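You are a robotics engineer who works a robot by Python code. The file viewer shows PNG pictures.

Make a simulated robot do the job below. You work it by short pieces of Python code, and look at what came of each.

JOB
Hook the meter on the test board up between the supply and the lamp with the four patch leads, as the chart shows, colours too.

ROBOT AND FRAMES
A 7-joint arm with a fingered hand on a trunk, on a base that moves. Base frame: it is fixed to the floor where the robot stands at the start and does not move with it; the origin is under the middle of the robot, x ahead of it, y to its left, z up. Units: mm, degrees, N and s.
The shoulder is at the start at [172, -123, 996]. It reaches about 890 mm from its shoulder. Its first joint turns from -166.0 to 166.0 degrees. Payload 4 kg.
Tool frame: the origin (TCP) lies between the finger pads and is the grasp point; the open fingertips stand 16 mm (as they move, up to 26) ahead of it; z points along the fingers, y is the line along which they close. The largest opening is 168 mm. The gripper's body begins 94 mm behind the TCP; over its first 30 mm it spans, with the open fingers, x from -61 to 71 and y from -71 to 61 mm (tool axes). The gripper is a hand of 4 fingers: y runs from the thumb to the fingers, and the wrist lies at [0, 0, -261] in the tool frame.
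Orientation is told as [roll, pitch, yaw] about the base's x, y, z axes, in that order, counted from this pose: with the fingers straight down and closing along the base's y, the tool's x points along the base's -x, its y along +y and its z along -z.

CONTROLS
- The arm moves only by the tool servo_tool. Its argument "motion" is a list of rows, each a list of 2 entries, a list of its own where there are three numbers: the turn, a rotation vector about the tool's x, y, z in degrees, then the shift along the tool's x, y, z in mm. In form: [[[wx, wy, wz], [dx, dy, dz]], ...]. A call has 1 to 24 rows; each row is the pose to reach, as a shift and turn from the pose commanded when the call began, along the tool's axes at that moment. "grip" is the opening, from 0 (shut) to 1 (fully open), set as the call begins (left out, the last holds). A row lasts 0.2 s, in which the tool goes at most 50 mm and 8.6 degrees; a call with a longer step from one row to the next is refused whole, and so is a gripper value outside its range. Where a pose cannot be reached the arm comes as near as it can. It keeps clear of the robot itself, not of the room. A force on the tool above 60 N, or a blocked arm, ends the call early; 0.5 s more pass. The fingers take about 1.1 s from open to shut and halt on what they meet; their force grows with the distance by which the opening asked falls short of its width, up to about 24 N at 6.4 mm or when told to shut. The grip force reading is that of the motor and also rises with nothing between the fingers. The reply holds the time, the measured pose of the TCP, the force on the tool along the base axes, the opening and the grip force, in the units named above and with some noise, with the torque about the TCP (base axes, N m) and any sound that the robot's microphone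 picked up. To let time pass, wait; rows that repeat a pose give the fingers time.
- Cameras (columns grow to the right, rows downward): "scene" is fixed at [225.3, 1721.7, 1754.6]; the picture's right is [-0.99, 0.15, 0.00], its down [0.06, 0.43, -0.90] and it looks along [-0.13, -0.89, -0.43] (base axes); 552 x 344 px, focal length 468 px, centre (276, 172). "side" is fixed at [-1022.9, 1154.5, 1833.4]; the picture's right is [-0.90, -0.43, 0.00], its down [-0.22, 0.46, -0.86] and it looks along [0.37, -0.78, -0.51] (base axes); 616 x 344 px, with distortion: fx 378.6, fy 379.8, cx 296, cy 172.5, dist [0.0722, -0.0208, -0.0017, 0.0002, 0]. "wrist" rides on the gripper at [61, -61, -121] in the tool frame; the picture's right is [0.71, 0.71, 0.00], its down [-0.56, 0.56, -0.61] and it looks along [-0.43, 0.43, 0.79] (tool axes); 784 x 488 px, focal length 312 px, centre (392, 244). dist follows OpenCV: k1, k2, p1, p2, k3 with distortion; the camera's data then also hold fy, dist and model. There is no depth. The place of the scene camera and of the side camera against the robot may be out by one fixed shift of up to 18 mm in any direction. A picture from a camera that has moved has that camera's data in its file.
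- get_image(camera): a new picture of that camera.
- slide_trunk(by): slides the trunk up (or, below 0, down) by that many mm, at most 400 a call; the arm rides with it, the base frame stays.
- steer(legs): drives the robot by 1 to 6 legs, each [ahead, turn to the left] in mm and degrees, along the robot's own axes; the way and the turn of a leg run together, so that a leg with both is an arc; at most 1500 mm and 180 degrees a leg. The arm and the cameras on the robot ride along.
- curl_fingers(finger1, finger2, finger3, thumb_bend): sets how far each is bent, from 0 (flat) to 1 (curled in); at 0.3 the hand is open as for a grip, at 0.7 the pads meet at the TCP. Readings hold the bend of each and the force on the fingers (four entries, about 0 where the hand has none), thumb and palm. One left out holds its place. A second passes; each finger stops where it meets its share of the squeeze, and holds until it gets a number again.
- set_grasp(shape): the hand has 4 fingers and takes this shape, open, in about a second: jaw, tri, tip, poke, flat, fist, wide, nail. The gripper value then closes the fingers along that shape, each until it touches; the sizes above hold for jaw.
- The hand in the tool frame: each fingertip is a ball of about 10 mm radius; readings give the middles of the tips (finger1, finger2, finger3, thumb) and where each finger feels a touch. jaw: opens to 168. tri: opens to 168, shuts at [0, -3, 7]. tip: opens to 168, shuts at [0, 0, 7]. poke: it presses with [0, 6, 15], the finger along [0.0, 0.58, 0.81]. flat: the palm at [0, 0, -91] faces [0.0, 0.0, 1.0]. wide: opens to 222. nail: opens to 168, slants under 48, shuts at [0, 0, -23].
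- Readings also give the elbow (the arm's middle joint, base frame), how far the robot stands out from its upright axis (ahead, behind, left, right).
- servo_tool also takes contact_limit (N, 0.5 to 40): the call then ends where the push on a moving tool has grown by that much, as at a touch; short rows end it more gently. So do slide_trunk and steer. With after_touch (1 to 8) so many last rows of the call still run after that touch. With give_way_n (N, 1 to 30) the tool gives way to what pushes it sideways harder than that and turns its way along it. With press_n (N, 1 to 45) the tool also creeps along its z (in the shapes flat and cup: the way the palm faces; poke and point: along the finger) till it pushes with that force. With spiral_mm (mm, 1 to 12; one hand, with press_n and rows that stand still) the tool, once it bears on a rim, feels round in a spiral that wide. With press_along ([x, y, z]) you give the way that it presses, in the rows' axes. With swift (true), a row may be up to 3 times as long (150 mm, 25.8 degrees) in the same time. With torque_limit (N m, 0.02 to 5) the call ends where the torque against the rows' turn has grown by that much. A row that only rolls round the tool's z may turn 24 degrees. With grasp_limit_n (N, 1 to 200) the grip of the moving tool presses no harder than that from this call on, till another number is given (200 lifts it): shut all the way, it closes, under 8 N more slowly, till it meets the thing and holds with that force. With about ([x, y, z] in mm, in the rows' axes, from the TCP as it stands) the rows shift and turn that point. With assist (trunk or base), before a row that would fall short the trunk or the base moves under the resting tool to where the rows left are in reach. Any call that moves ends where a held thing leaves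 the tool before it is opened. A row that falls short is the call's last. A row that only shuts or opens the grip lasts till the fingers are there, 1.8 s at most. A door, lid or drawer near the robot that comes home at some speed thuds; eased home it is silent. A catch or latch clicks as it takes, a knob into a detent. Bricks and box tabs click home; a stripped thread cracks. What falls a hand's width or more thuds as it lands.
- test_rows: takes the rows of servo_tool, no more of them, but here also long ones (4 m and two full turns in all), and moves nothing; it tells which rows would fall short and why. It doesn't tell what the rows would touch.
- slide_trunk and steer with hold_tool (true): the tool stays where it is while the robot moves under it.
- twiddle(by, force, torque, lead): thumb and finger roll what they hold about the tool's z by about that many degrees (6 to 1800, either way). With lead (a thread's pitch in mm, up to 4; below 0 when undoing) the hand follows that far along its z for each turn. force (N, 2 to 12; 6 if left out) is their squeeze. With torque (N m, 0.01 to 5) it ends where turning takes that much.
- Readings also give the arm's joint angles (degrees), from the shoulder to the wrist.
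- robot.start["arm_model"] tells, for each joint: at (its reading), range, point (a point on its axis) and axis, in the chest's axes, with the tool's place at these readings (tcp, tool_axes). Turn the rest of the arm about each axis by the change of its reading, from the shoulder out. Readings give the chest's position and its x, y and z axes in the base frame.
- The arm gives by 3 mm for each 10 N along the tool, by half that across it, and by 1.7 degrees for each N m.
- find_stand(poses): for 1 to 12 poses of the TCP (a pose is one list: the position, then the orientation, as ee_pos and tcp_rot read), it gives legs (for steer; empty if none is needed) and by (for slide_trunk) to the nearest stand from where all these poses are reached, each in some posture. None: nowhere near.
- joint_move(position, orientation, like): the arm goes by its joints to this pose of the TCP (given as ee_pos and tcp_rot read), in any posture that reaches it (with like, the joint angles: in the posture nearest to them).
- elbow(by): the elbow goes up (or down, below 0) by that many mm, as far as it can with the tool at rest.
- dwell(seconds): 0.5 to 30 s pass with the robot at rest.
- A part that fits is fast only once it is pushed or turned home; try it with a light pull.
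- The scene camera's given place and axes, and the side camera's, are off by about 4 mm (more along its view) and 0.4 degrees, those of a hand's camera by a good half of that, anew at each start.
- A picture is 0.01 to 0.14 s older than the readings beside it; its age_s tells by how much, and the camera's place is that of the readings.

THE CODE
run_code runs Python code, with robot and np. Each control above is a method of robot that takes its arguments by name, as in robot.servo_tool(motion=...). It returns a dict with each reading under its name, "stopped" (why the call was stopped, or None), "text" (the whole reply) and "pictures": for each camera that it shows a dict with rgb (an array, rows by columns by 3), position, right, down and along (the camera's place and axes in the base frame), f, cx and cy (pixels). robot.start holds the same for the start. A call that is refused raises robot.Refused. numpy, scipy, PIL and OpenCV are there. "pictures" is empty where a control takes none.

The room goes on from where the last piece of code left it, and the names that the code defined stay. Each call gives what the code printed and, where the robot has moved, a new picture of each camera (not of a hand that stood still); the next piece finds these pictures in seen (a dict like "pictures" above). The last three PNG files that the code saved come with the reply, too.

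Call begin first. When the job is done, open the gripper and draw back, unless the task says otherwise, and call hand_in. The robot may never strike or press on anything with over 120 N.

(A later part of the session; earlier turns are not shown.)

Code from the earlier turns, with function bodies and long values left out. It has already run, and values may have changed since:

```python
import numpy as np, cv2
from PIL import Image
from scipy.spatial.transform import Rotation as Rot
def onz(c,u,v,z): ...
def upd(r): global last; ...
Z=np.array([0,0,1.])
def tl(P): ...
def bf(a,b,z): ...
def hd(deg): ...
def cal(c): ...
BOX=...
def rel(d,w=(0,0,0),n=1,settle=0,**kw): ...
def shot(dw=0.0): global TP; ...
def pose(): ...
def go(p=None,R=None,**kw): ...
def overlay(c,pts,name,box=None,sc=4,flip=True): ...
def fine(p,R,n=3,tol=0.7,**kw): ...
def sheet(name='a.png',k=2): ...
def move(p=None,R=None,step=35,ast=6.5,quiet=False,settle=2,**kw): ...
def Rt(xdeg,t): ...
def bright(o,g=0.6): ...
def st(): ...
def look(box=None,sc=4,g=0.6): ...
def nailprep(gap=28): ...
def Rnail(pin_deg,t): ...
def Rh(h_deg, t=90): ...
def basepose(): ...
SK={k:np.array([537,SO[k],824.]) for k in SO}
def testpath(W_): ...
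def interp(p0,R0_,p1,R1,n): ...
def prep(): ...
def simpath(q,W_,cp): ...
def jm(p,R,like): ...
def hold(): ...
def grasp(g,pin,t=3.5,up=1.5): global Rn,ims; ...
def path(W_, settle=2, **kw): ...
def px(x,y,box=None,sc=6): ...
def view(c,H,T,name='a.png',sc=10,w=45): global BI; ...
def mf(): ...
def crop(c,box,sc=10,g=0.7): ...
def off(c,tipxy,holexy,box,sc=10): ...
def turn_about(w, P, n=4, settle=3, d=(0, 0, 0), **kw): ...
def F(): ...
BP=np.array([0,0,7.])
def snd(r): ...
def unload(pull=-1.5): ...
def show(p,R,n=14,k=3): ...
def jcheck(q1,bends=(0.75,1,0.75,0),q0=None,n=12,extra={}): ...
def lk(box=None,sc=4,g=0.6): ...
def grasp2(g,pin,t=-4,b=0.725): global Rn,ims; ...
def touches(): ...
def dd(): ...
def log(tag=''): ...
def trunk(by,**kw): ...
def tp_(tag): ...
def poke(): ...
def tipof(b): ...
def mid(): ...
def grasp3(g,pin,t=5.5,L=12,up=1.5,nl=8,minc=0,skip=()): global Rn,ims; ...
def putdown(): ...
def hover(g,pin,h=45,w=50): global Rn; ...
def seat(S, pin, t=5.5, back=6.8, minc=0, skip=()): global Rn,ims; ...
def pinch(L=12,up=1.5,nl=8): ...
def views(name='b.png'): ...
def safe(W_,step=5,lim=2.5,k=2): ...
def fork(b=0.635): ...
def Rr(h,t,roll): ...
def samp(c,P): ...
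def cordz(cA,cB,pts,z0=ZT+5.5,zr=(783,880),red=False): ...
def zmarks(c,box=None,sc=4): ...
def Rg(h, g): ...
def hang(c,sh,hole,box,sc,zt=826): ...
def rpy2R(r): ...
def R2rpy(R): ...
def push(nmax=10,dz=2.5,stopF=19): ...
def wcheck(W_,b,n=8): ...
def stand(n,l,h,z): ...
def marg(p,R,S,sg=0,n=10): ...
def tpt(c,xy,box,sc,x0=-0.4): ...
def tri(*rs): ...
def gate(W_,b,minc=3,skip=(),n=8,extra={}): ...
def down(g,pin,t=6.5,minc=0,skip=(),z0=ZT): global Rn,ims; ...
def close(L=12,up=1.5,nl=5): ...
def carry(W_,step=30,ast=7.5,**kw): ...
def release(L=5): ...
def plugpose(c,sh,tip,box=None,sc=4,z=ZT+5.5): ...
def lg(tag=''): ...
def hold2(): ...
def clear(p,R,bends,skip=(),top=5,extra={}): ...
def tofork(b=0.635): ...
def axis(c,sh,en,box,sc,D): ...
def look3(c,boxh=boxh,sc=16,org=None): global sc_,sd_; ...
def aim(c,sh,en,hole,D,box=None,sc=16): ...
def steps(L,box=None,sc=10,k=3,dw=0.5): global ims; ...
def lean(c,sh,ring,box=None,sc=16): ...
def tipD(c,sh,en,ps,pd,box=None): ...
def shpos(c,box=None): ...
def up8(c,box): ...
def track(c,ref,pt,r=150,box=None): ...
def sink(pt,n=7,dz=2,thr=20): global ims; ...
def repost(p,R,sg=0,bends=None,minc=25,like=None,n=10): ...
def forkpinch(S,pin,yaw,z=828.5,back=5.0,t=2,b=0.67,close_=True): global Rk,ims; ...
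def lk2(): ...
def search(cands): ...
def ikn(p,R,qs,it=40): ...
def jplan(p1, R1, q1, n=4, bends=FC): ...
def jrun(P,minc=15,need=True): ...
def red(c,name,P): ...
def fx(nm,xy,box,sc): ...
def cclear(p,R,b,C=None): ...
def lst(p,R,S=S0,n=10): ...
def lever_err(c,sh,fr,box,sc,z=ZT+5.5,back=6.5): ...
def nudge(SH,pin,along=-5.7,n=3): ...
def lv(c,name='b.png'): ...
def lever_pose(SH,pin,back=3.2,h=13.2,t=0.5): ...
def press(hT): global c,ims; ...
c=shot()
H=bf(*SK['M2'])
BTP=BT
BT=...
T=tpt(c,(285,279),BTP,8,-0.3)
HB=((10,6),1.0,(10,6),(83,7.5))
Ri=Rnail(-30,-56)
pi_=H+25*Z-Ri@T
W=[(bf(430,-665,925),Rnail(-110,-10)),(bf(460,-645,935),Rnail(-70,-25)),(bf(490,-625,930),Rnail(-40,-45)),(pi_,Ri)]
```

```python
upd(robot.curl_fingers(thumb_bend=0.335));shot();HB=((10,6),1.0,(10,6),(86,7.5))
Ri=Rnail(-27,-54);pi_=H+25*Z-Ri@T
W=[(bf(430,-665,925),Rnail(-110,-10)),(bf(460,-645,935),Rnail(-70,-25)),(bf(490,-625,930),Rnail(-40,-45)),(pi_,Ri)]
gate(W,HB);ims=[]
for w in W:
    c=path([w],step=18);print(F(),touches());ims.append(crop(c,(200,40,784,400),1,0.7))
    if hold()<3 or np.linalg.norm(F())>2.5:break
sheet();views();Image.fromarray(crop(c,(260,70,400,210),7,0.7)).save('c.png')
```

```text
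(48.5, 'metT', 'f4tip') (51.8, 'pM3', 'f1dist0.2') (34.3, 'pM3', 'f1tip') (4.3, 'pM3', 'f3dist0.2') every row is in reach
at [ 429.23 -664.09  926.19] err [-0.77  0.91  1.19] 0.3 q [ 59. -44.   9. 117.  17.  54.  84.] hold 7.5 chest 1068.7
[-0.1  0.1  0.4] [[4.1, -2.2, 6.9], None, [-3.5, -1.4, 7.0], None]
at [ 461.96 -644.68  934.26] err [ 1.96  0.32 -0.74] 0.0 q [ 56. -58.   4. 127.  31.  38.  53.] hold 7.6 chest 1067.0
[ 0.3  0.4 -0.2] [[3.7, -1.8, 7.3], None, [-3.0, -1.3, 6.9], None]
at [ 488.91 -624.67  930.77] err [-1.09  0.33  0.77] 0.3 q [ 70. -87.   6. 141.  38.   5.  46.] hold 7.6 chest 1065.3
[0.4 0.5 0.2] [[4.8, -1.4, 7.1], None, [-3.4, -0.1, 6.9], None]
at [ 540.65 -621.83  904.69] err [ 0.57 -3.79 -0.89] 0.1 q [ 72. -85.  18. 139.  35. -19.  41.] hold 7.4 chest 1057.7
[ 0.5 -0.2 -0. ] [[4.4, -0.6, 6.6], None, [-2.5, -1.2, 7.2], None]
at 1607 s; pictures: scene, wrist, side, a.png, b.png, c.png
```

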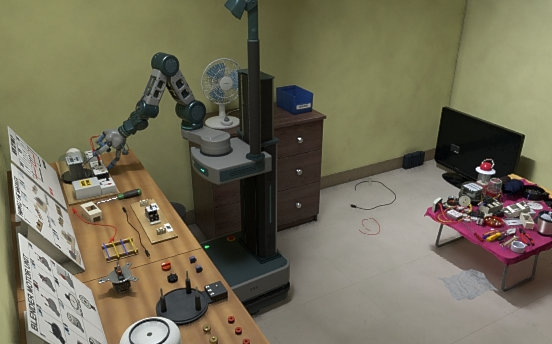

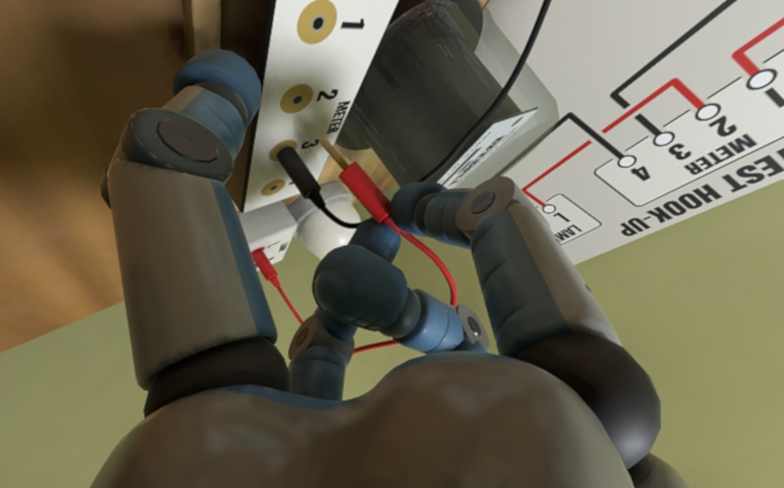

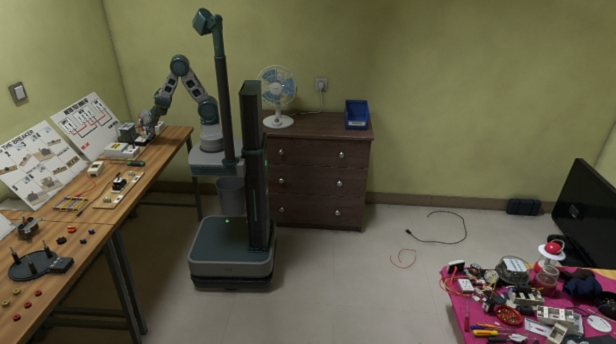

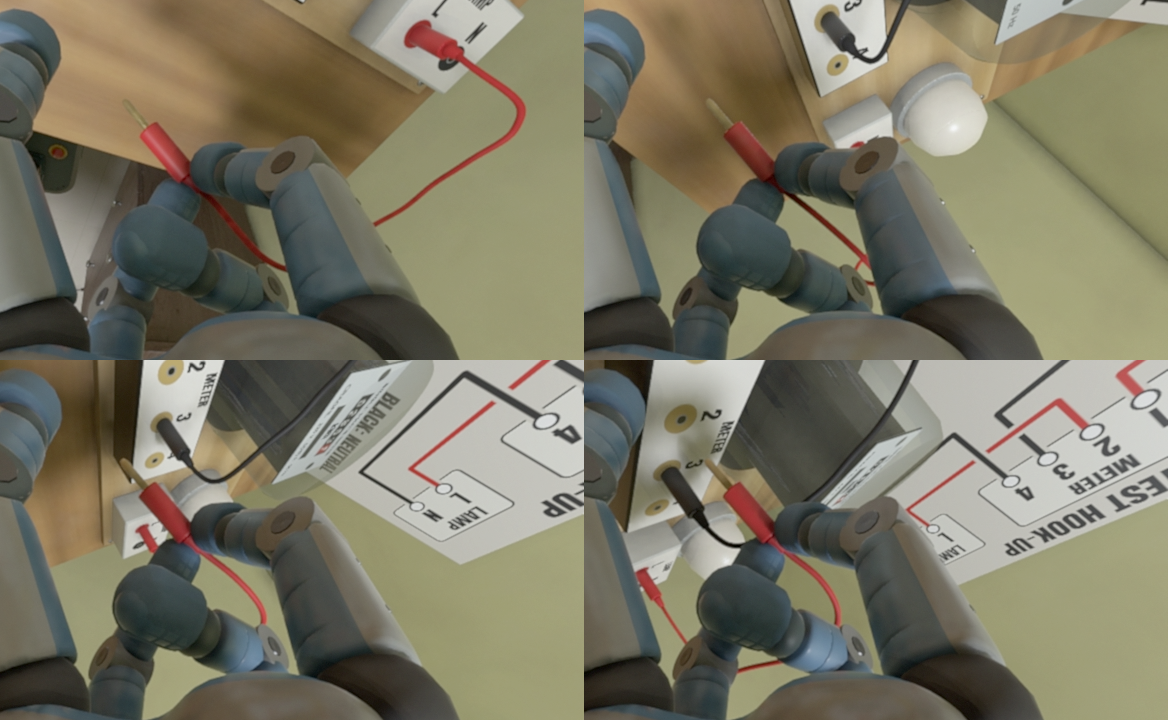

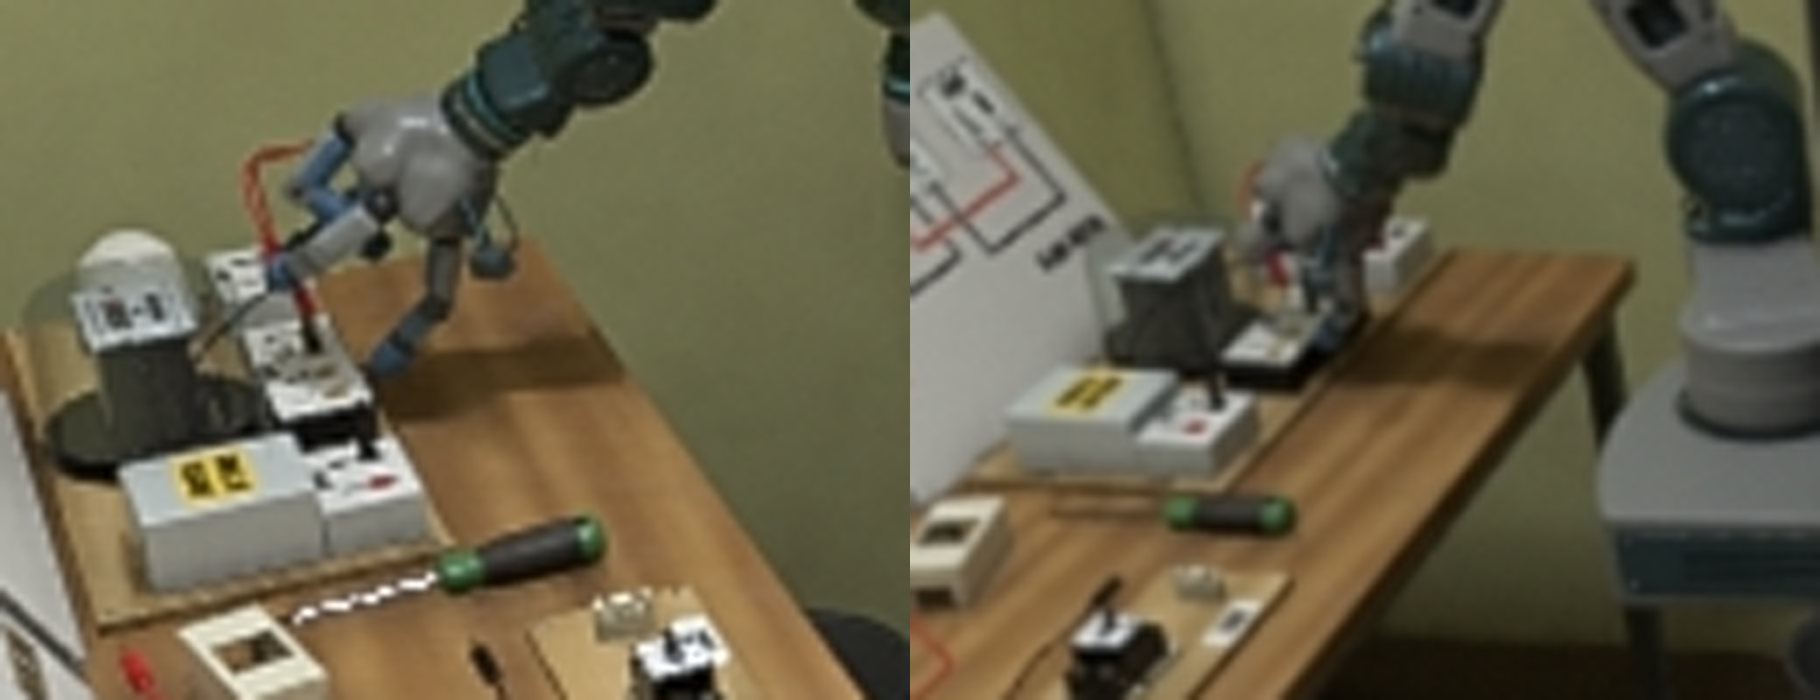

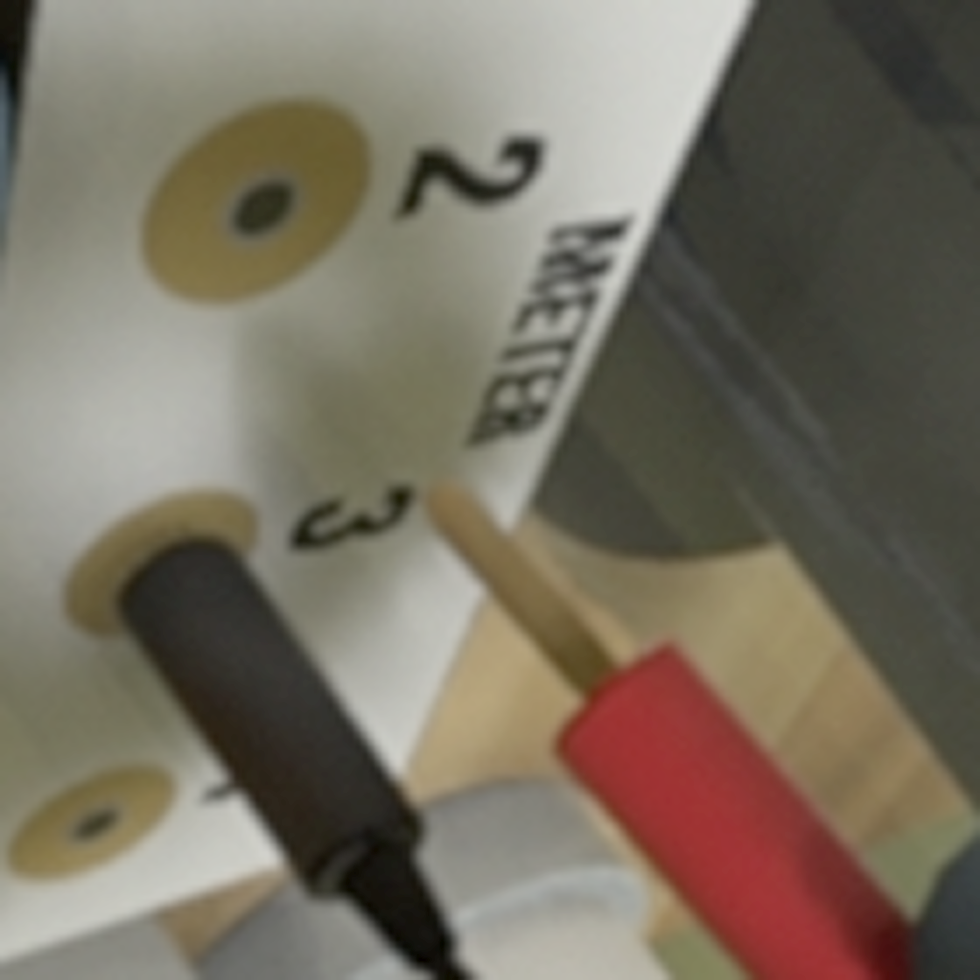

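```python
BC=(260,70,400,210)
def above(H,T,hgt,n=3,tol=0.8):
    for k in range(n):
        cs_=[shot() for i in range(2)];e=H-np.mean([c['tp']+c['tR']@T for c in cs_],0);print('  e',tl(e).round(1))
        if np.hypot(e[0],e[1])<tol or k==n-1:break
        rel(np.r_[e[:2],0],n=1,settle=2)
    r=trunk(e[2]+hgt,contact_limit=1.5);c=shot();e=H-(c['tp']+c['tR']@T);print('e',tl(e).round(1),r['stopped'],F(),hold());return c
H=onz(cal(c),*px(262,210,BC,7),823.4);T=tpt(c,(437,483),BC,7,-0.3);print(tl(H),T)
c=above(H,T,5)
BS2=(295,105,365,175);Image.fromarray(crop(c,BS2,14,0.7)).save('a.png')
```

```text
[ 534.69 -617.88  823.4 ] [ -0.3  -50.67  27.77]
  e [  0.6   0.9 -24. ]
  e [ -1.4  -2.1 -25.6]
  e [  0.1  -0.3 -26.2]
e [ 0.4 -0.6 -4.1] None [0.8 0.1 0.9] 7.9
at 1611 s; pictures: scene, wrist, side, a.png
```

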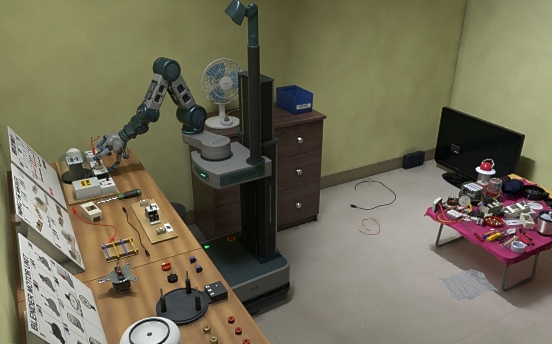

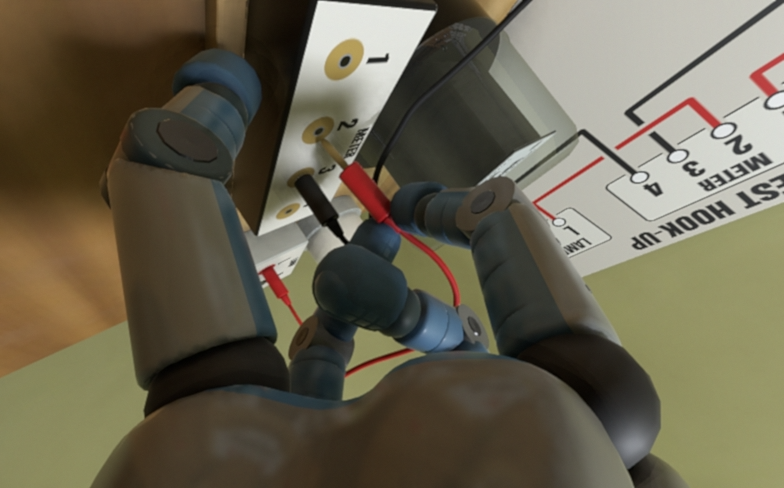

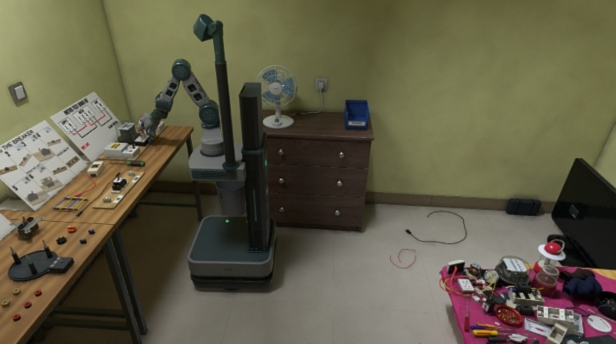

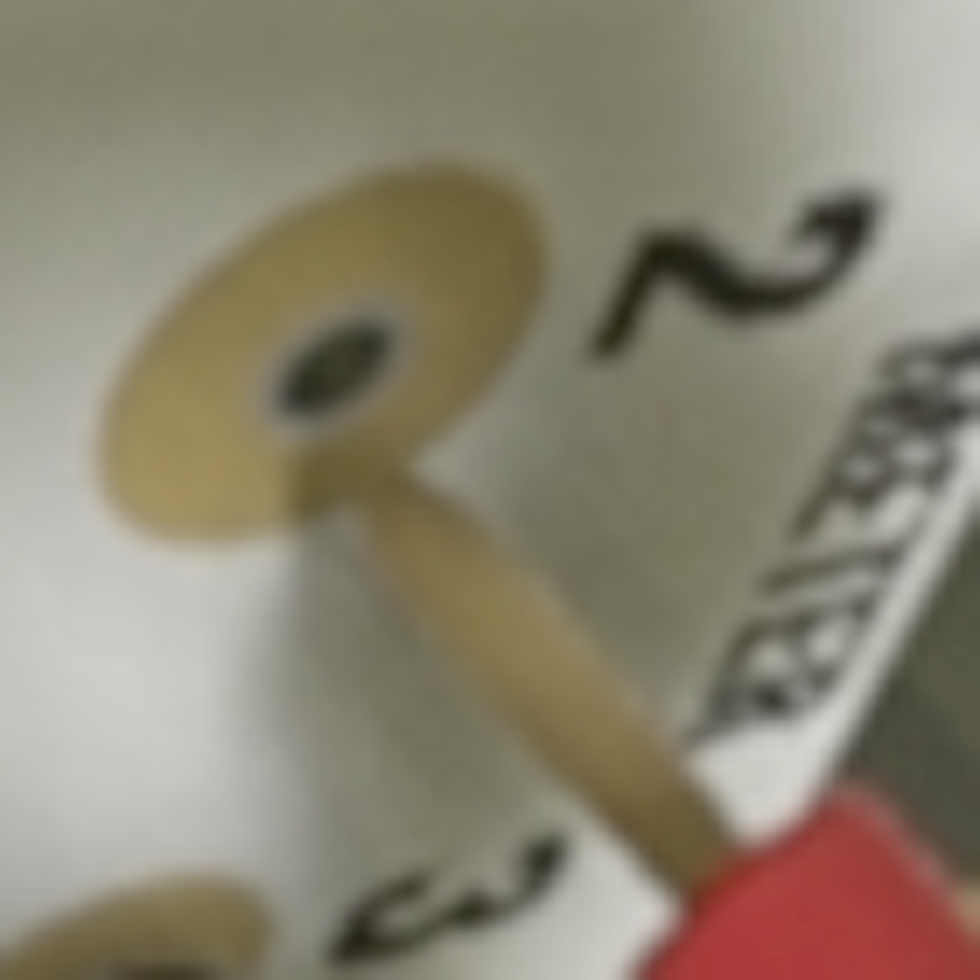

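```python
H=onz(cal(c),*px(335,368,BS2,14),823.4);T=tpt(c,(380,485),BS2,14,-0.3);print(tl(H),T,tl(H-(c['tp']+c['tR']@T)).round(1))
for x0 in(-1.5,1):T_=tpt(c,(380,485),BS2,14,x0);print(x0,tl(H-(c['tp']+c['tR']@T_)).round(1))
ims=[]
for k in range(2):
    r=trunk(-2,contact_limit=1.2);c=shot();e=H-(c['tp']+c['tR']@T);print(tl(e).round(1),r['stopped'],F(),hold())
    ims.append(crop(c,BS2,10,0.7))
    if r['stopped']:break
sheet()
```

```text
[ 534.7  -616.56  823.4 ] [ -0.3  -50.68  26.91] [ 1.   0.4 -4.6]
-1.5 [-0.7  2.7 -3.1]
1 [ 2.9 -2.  -6.3]
[ 1.   1.6 -3.2] None [ 0.3  0.1 -0.3] 7.8
[ 3.3  1.  -0.3] None [0.2 0.7 1. ] 7.9
at 1612 s; pictures: scene, wrist, side, a.png
```

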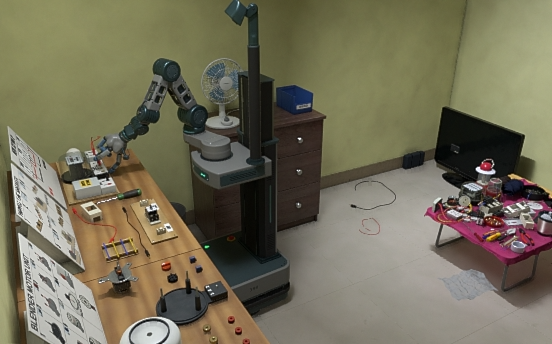

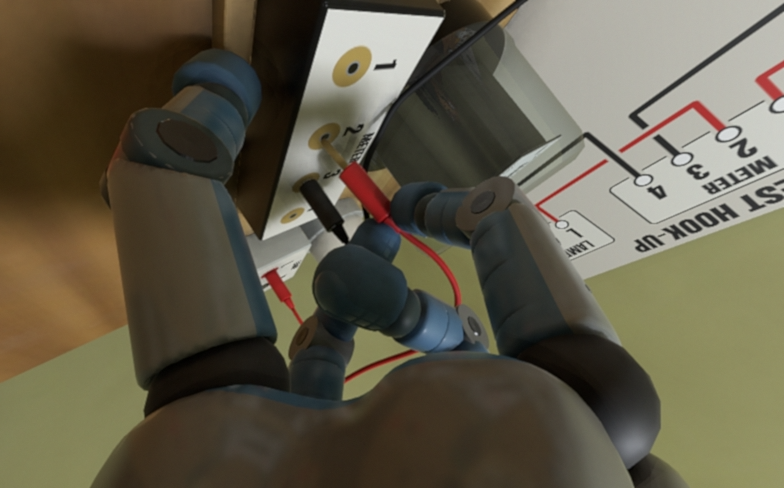

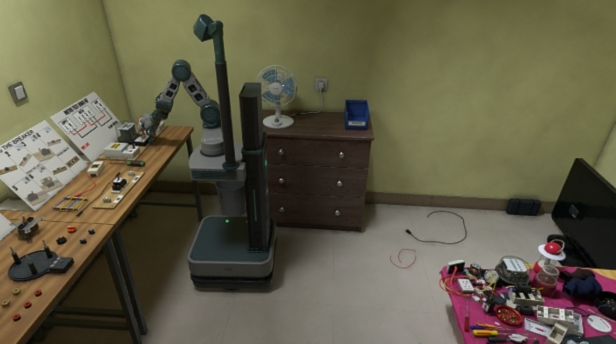

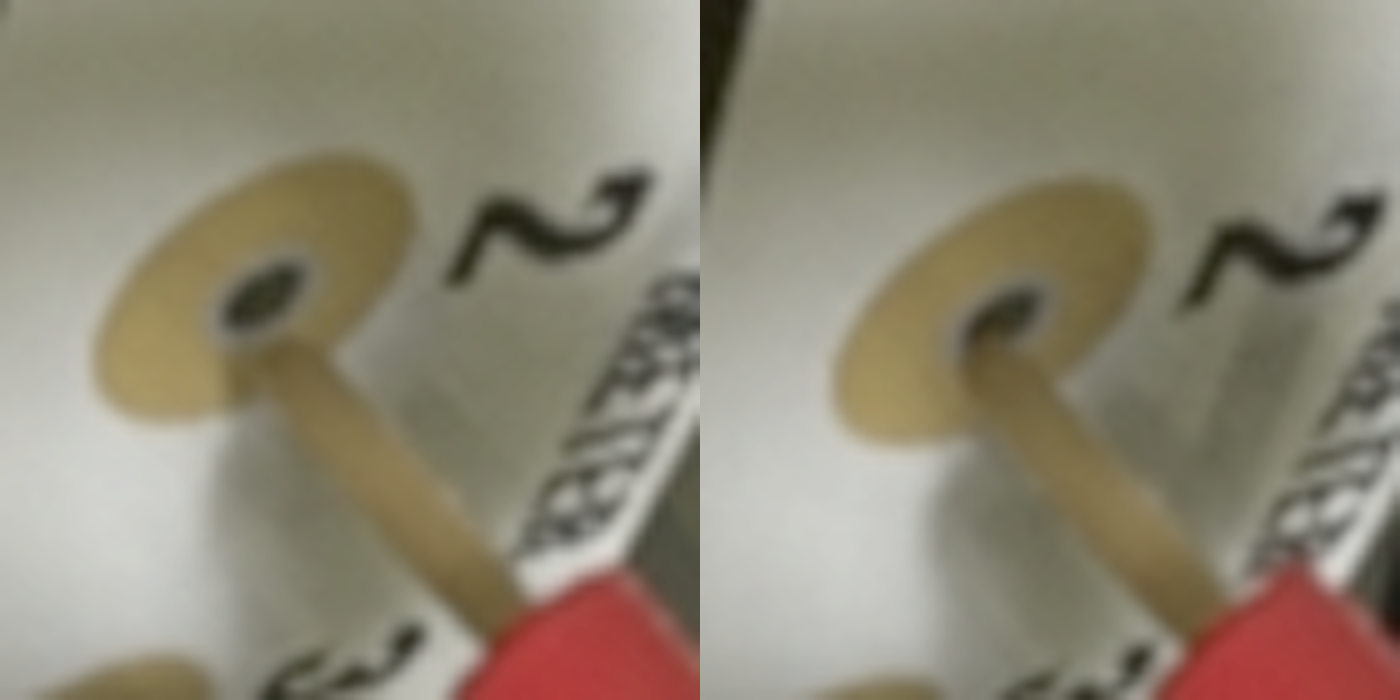

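```python
d=off(c,(283,350),(303,321),BS2,10)
Hn=onz(cal(c),*px(303,321,BS2,10),823.4);T=c['tR'].T@(Hn-d-c['tp']);H=Hn
rel(d+2.0*Z,n=2,settle=3);c=shot();print(tl(H-(c['tp']+c['tR']@T)).round(1),F())
Image.fromarray(crop(c,BS2,14,0.7)).save('a.png')
```

```text
tip [ 532.62 -618.51  823.4 ] hole [ 533.2  -616.63  823.4 ] d [0.58 1.88 0.  ] T [ -0.6 -50.   28.3]
[-0.6 -1.4 -2.3] [ 0.3 -0.  -0.2]
at 1613 s; pictures: scene, wrist, side, a.png
```

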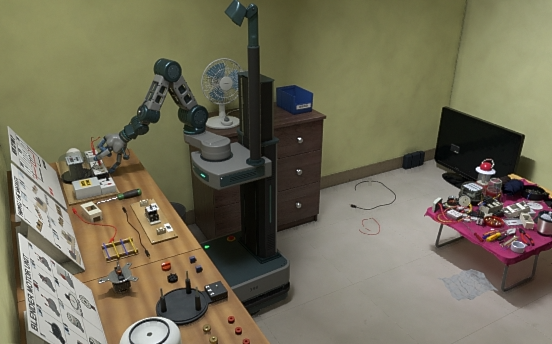

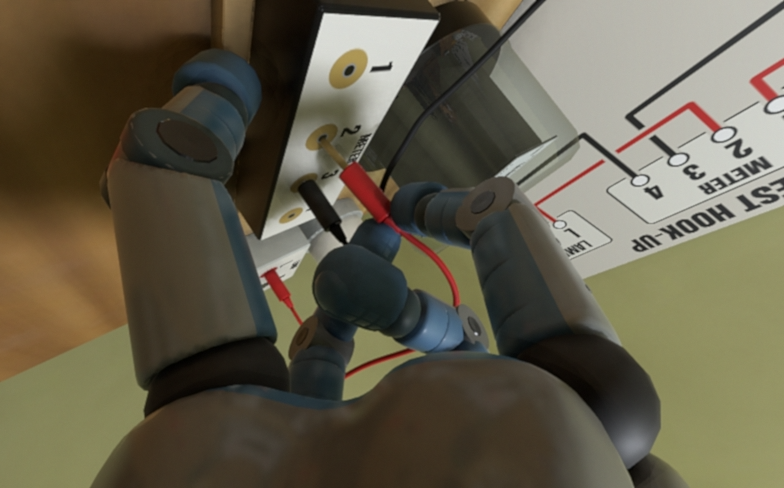

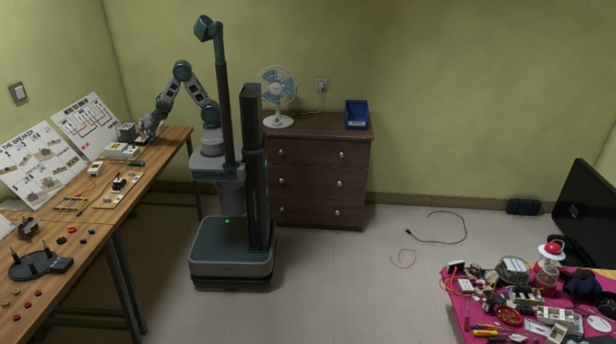

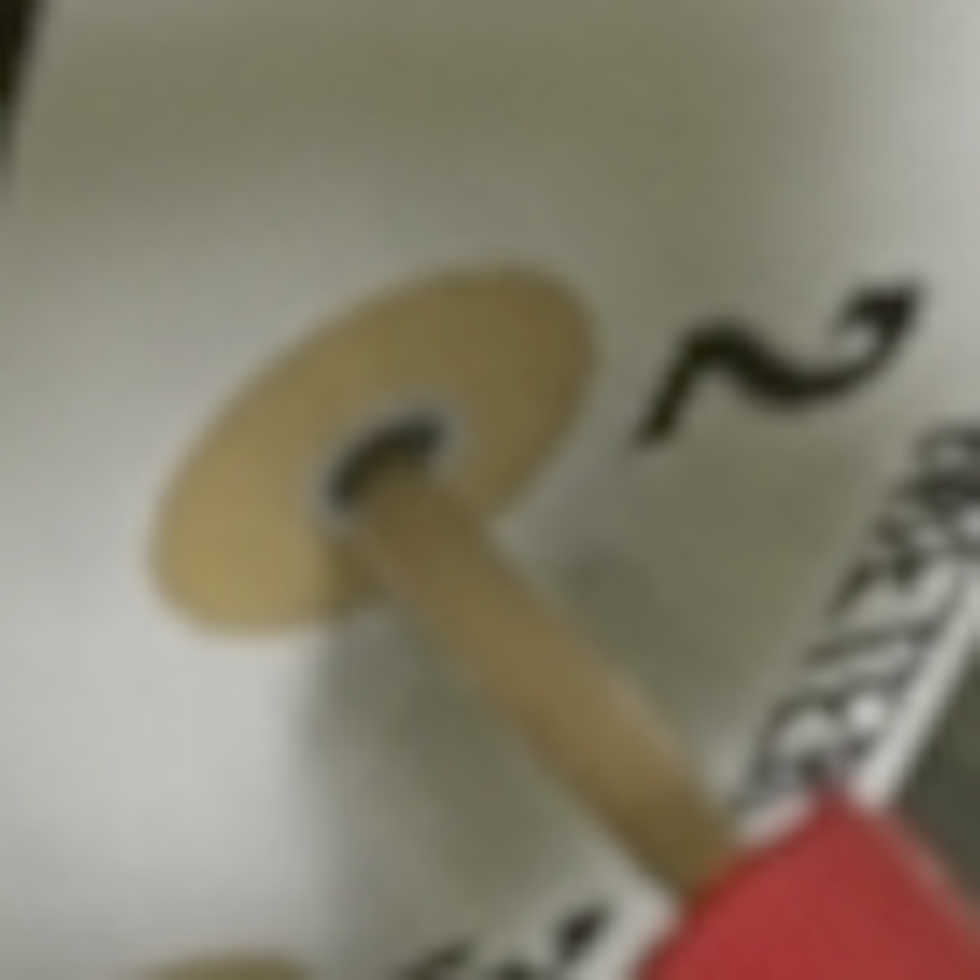

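```python
ims=[]
for k in range(4):
    r=trunk(-2,contact_limit=1.3);c=shot();e=H-(c['tp']+c['tR']@T);print(tl(e).round(1),tl(c['tp']+c['tR']@BP).round(1),r['stopped'] and 'stop',F(),hold())
    ims.append(crop(c,BS2,8,0.7))
    if r['stopped'] or F()[2]>1.5:break
sheet()
```

```text
[-0.9  0.6  0. ] [ 545.2 -622.1  876.4] None [ 0.3 -0.4  0. ] 7.7
[-0.6  0.4  3.2] [ 544.9 -621.9  873.2] None [-0.3  0.6 -0.4] 7.6
[-0.2 -0.   3.1] [ 544.4 -621.6  873.4] stop [-0.6  0.6  0.5] 8.1
at 1616 s; pictures: scene, wrist, side, a.png
```

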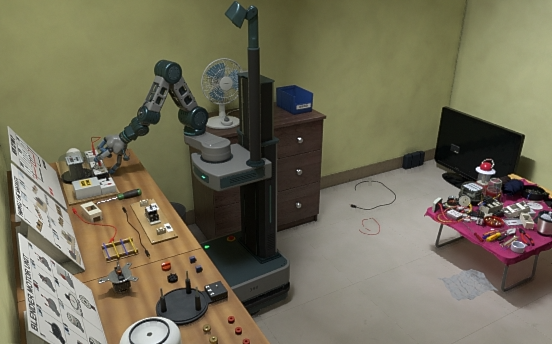

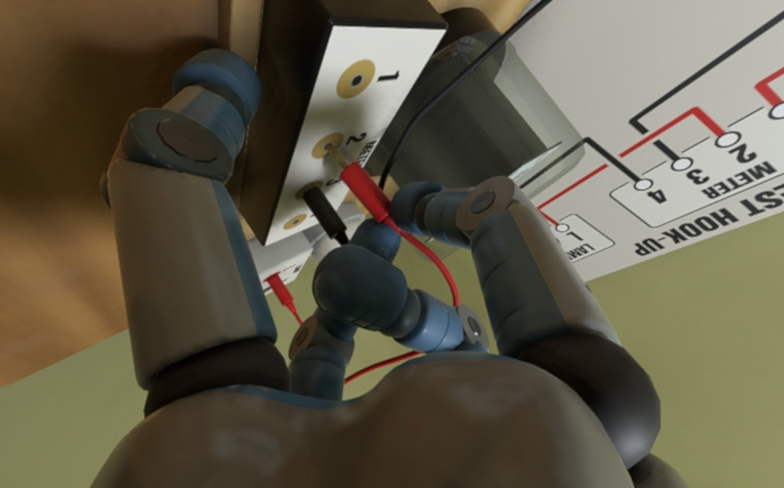

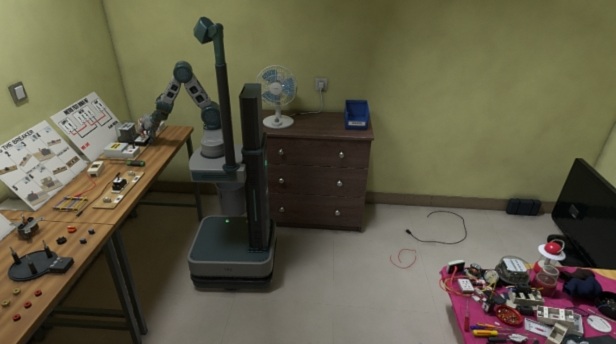

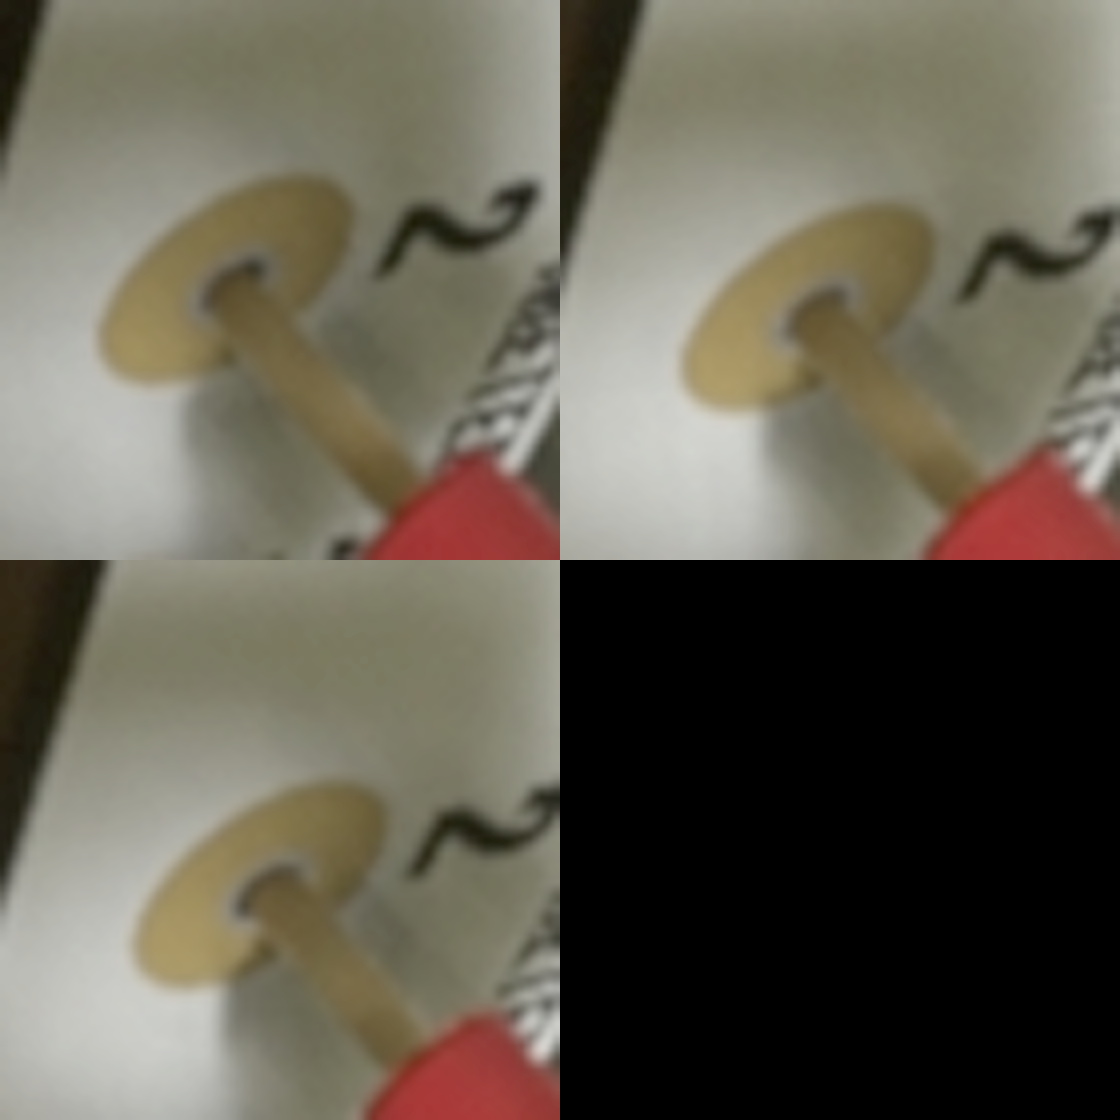

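```python
def upright(H,zc=6.6):
    global c
    for k in range(4):
        cs_=[shot() for i in range(2)];B=np.mean([c['tp']+c['tR']@np.array([0.2,-0.5,zc]) for c in cs_],0);e=H-B;e[2]=0;print('e',tl(e).round(1))
        if np.linalg.norm(e)<1.3:break
        d=e*min(1,4.5/np.linalg.norm(e))-0.5*Z
        r=rel(d,n=3,settle=3);c=shot();print('  ',tl(c['tp']+c['tR']@BP).round(1),F(),hold(),touches()[0:3:2])
        ims.append(crop(c,BTP,4,0.7))
def retilt(deg,n=4):
    # steepen the hand about the fork's centre
    global c
    p0,Rc=pose();w=Rc[:,0]*deg;R1=Rot.from_rotvec(w,degrees=True).as_matrix()@Rc;d=(Rc-R1)@BP
    assert R1[2,2]<Rc[2,2]
    r=rel(d,w,n=n,settle=3);c=shot();print('  tilt %.0f'%np.degrees(np.arccos(-c['tR'][2,2])),tl(c['tp']+c['tR']@BP).round(1),F(),hold());ims.append(crop(c,BTP,4,0.7))
ims=[];upright(H)
c=push(2);ims.append(crop(c,BTP,4,0.7))
sheet(k=3);print(clear(*pose(),HB,top=3))
```

```text
e [-10.7   4.5   0. ]
   [ 540.8 -617.7  872.5] [ 0.1 -0.5  3.3] 8.5 [[4.3, -1.0, 7.0], [-3.6, -1.7, 6.7]]
e [-7.1  0.6  0. ]
   [ 537.  -620.1  871.5] [0.  0.3 2.6] 8.1 [[3.0, -2.0, 8.1], [-2.7, -1.1, 7.0]]
e [-3.3  3.   0. ]
   [ 532.9 -617.5  872. ] [ 0.2 -0.1  0.6] 7.7 [[4.5, -2.3, 6.0], [-2.8, -1.5, 7.1]]
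e [0.8 0.4 0. ]
[ 534.5 -617.7  871.6] [ 0.2 -0.   3.8] [] 8.5 [[3.4, -2.5, 8.0], [-2.9, -1.0, 6.3]]
[ 535.1 -617.   866.9] [0.3 0.4 2.7] [] 8.3 [[3.5, -1.6, 6.5], [-2.9, -0.3, 6.3]]
[(5.0, 'board', 'f4tip'), (6.9, 'table', 'f4tip'), (9.5, 'pM3', 'f3dist0.2')]
at 1623 s; pictures: scene, wrist, side, a.png
```

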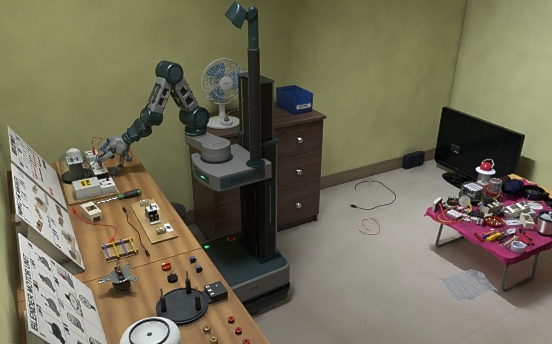

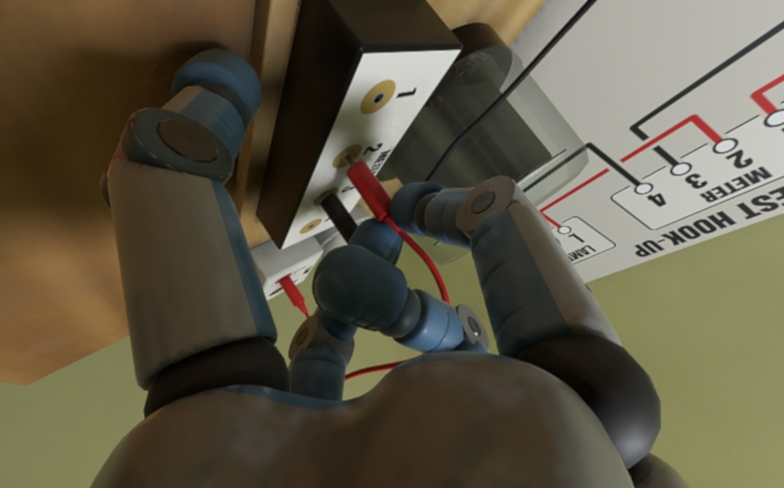

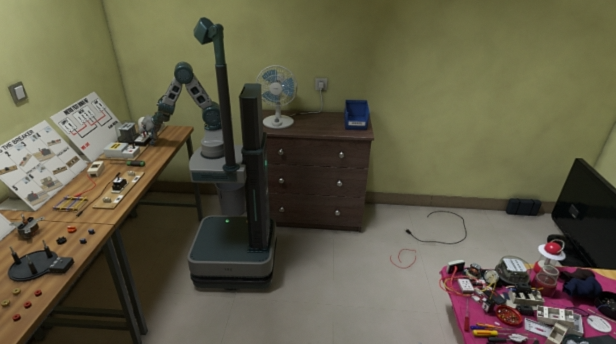

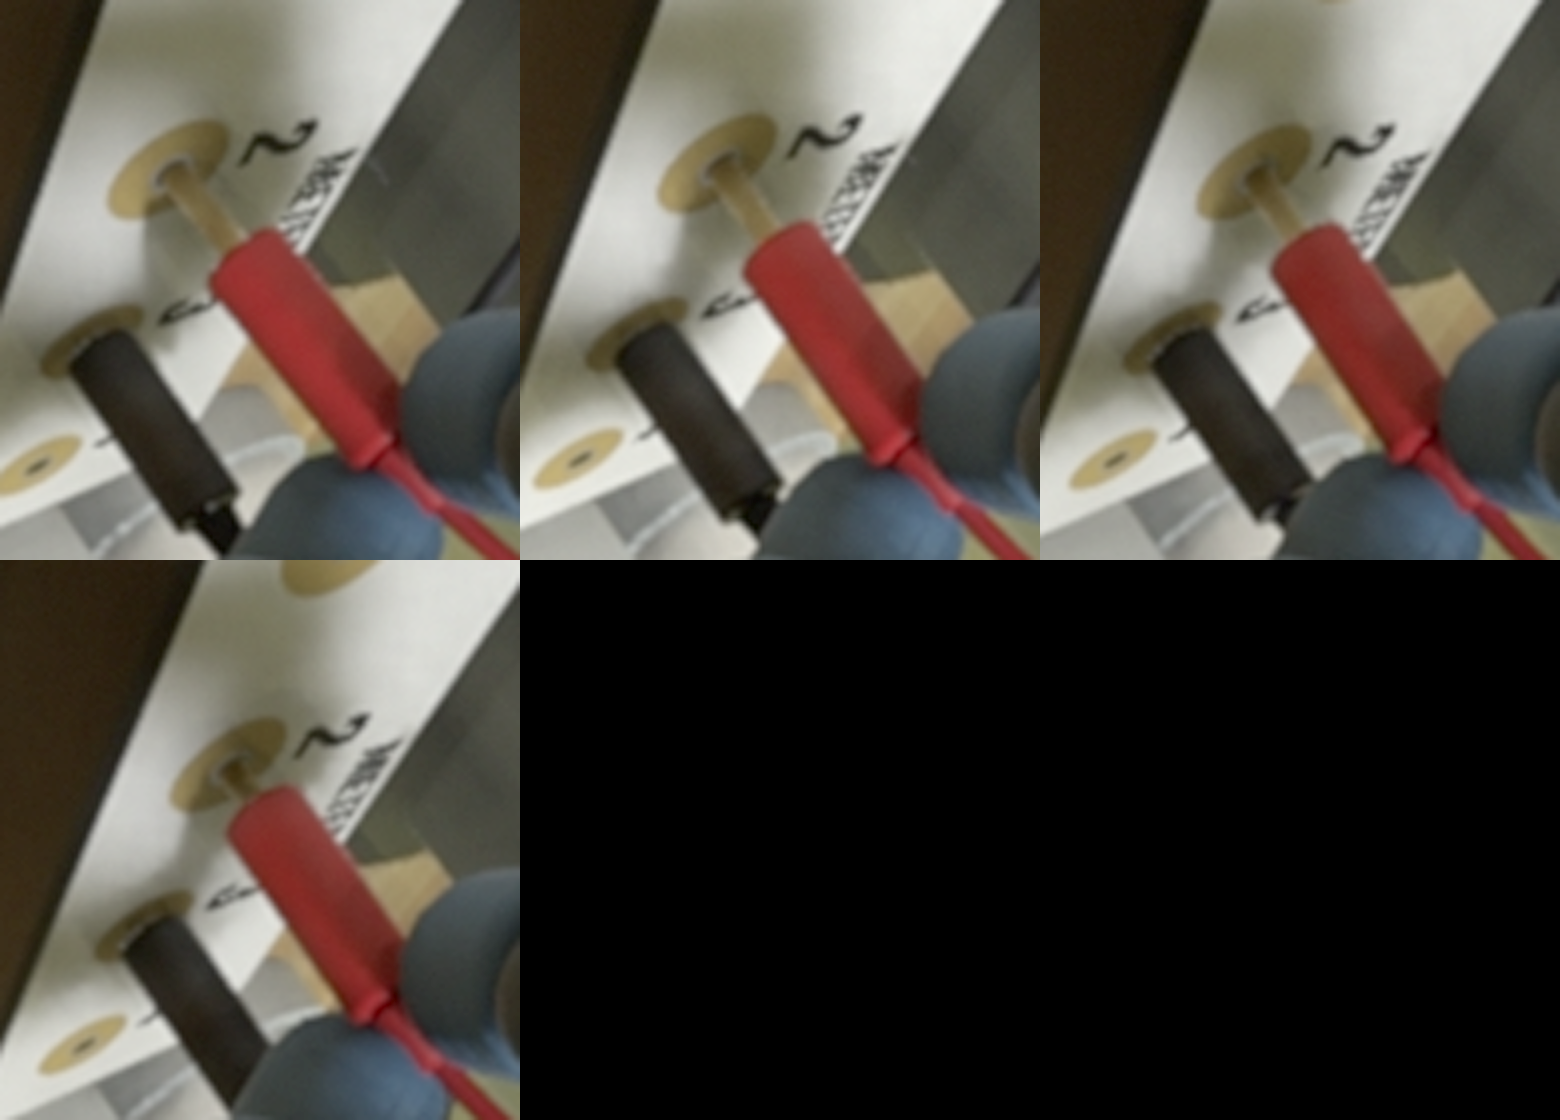

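```python
ims=[];retilt(5.5);retilt(5.5)
print(clear(pose()[0]-10*Z,pose()[1],HB,top=3))
assert hold()>4
c=push(7);ims.append(crop(c,BTP,4,0.7));sheet(k=3);st()
```

```text
tilt 49 [ 535.  -618.   866.5] [ 0.4 -0.1  1.5] 7.8
  tilt 43 [ 532.4 -617.9  867.4] [0.7 0.3 0.8] 7.3
[(8.1, 'table', 'f4tip'), (8.8, 'pM3', 'f3dist0.2'), (17.2, 'table', 'f4dist0.2')]
[ 532.9 -617.4  866.5] [0.7 0.2 4.5] [] 8.0 [[4.3, -1.7, 8.6], [-2.5, -0.9, 6.7]]
[ 533.4 -616.9  865.3] [ 0.9 -0.3  7.6] [] 9.2 [[4.5, -1.8, 9.1], [-3.0, -1.8, 6.8]]
[ 532.7 -615.9  864.4] [ 1.4 -0.   9.2] [] 9.5 [[3.5, -2.2, 8.2], [-4.7, -1.4, 7.0]]
[ 535.5 -617.   860.5] [0.8 0.4 8.9] ['heard: snap'] 9.3 [[5.2, -1.3, 7.9], [-2.4, -1.8, 7.1]]
[ 535.  -617.5  858.4] [ 0.3  0.3 10.6] [] 9.9 [[5.5, -2.7, 8.1], [-4.2, -2.4, 7.0]]
[ 536.  -615.7  857.3] [ 0.8 -0.1 16.8] [] 13.4 [[5.7, -1.8, 8.4], [-4.4, -2.0, 7.9]]
[ 535.9 -618.3  858.6] [ 1.3  0.3 18.8] [] 14.8 [[6.5, -3.0, 7.9], [-3.9, -2.7, 8.4]]
  tips [[10.9, 0.2, 5.8], [0.3, -23.7, -51.9], [-9.2, -0.7, 6.3], [-0.1, -87.1, 6.1]] ff [15.1, 0.0, 14.8, 0.0, 0.0] gf 15.0 F [2.2, 0.2, 19.2] [1.11, 0.8, 18.78] 
  touch [[6.5, -3.0, 7.9], -, [-3.9, -2.7, 8.4], -]
at 1635 s; pictures: scene, wrist, side, a.png
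```

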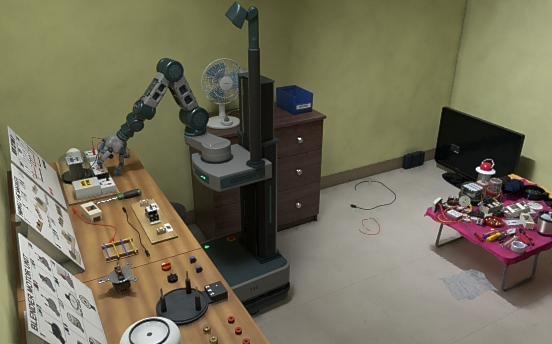

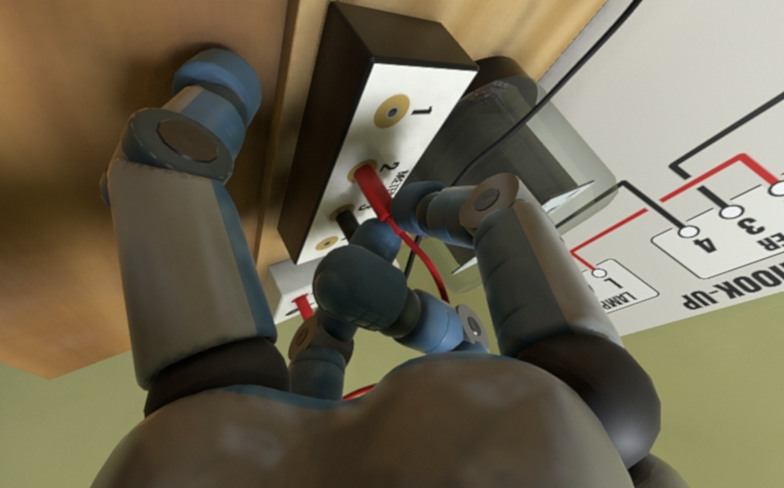

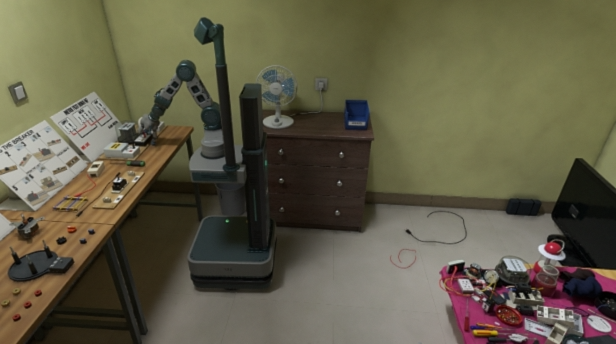

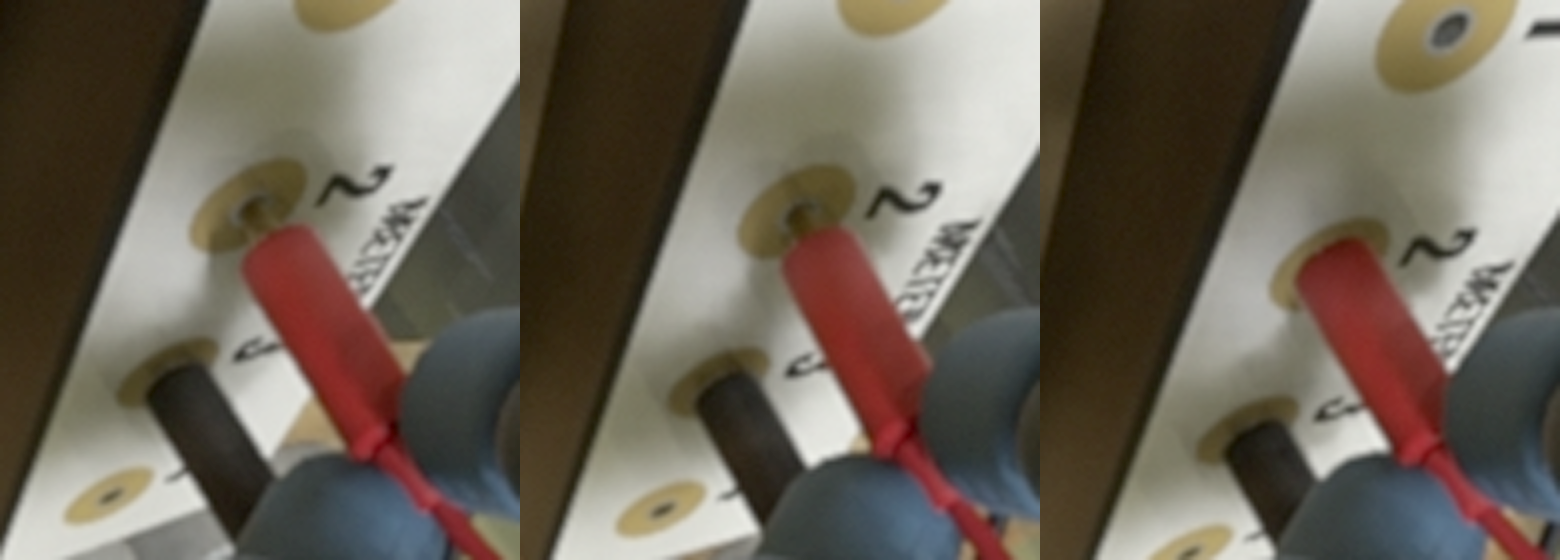

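```python
unload();c=shot();Image.fromarray(crop(c,BTP,6,0.7)).save('c.png')
upd(robot.curl_fingers(finger1=0.65,finger3=0.65));c=shot();print(F())
p0,Rc=pose();ims=[];bk=-hd(-27)
for d,up in ((15,8),(35,20),(60,30)):
    c=path([(p0+bk*d+Z*up,Rc)],step=8,settle=3);print(F());ims.append(crop(c,(200,40,784,440),1,0.7))
    if np.linalg.norm(F())>2:break
sheet();views()
BOX['pM2']=(527,542,-624,-609,823,868)
```

```text
up [ 530.8 -616.6  863.1] [ 1.5 -0.  10.7] [] 11.6
  up [ 530.4 -615.5  864.1] [ 1.5 -0.2  3.8] [] 8.1
  up [ 530.4 -613.9  864.7] [ 2.6 -0.7  1.5] [] 7.5
  up [ 528.8 -614.8  864.4] [ 1.   0.  -1.5] [] 6.7
  up [ 530.6 -614.8  864. ] [ 0.1  0.1 -4.9] [] 6.0
[ 0.1 -0.  -1.5]
at [ 515.55 -609.02  874.01] err [-0.88 -1.5  -0.95] 0.2 q [ 77. -87.  11. 134.  26.  -1.  31.] hold 0.0 chest 1022.1
[-0.2  0.2 -0.2]
at [ 498.35 -595.92  887.81] err [-0.26  2.52  0.85] 0.1 q [ 77. -91.   6. 138.  28.   2.  33.] hold 0.0 chest 1022.1
[-0.   0.3  0.4]
at [ 476.68 -587.67  896.65] err [ 0.36 -0.58 -0.31] 0.1 q [  86. -102.    6.  136.   30.    5.   35.] hold 0.0 chest 1024.7
[ 0.   0.2 -0.4]
at 1646 s; pictures: scene, wrist, side, c.png, a.png, b.png
```

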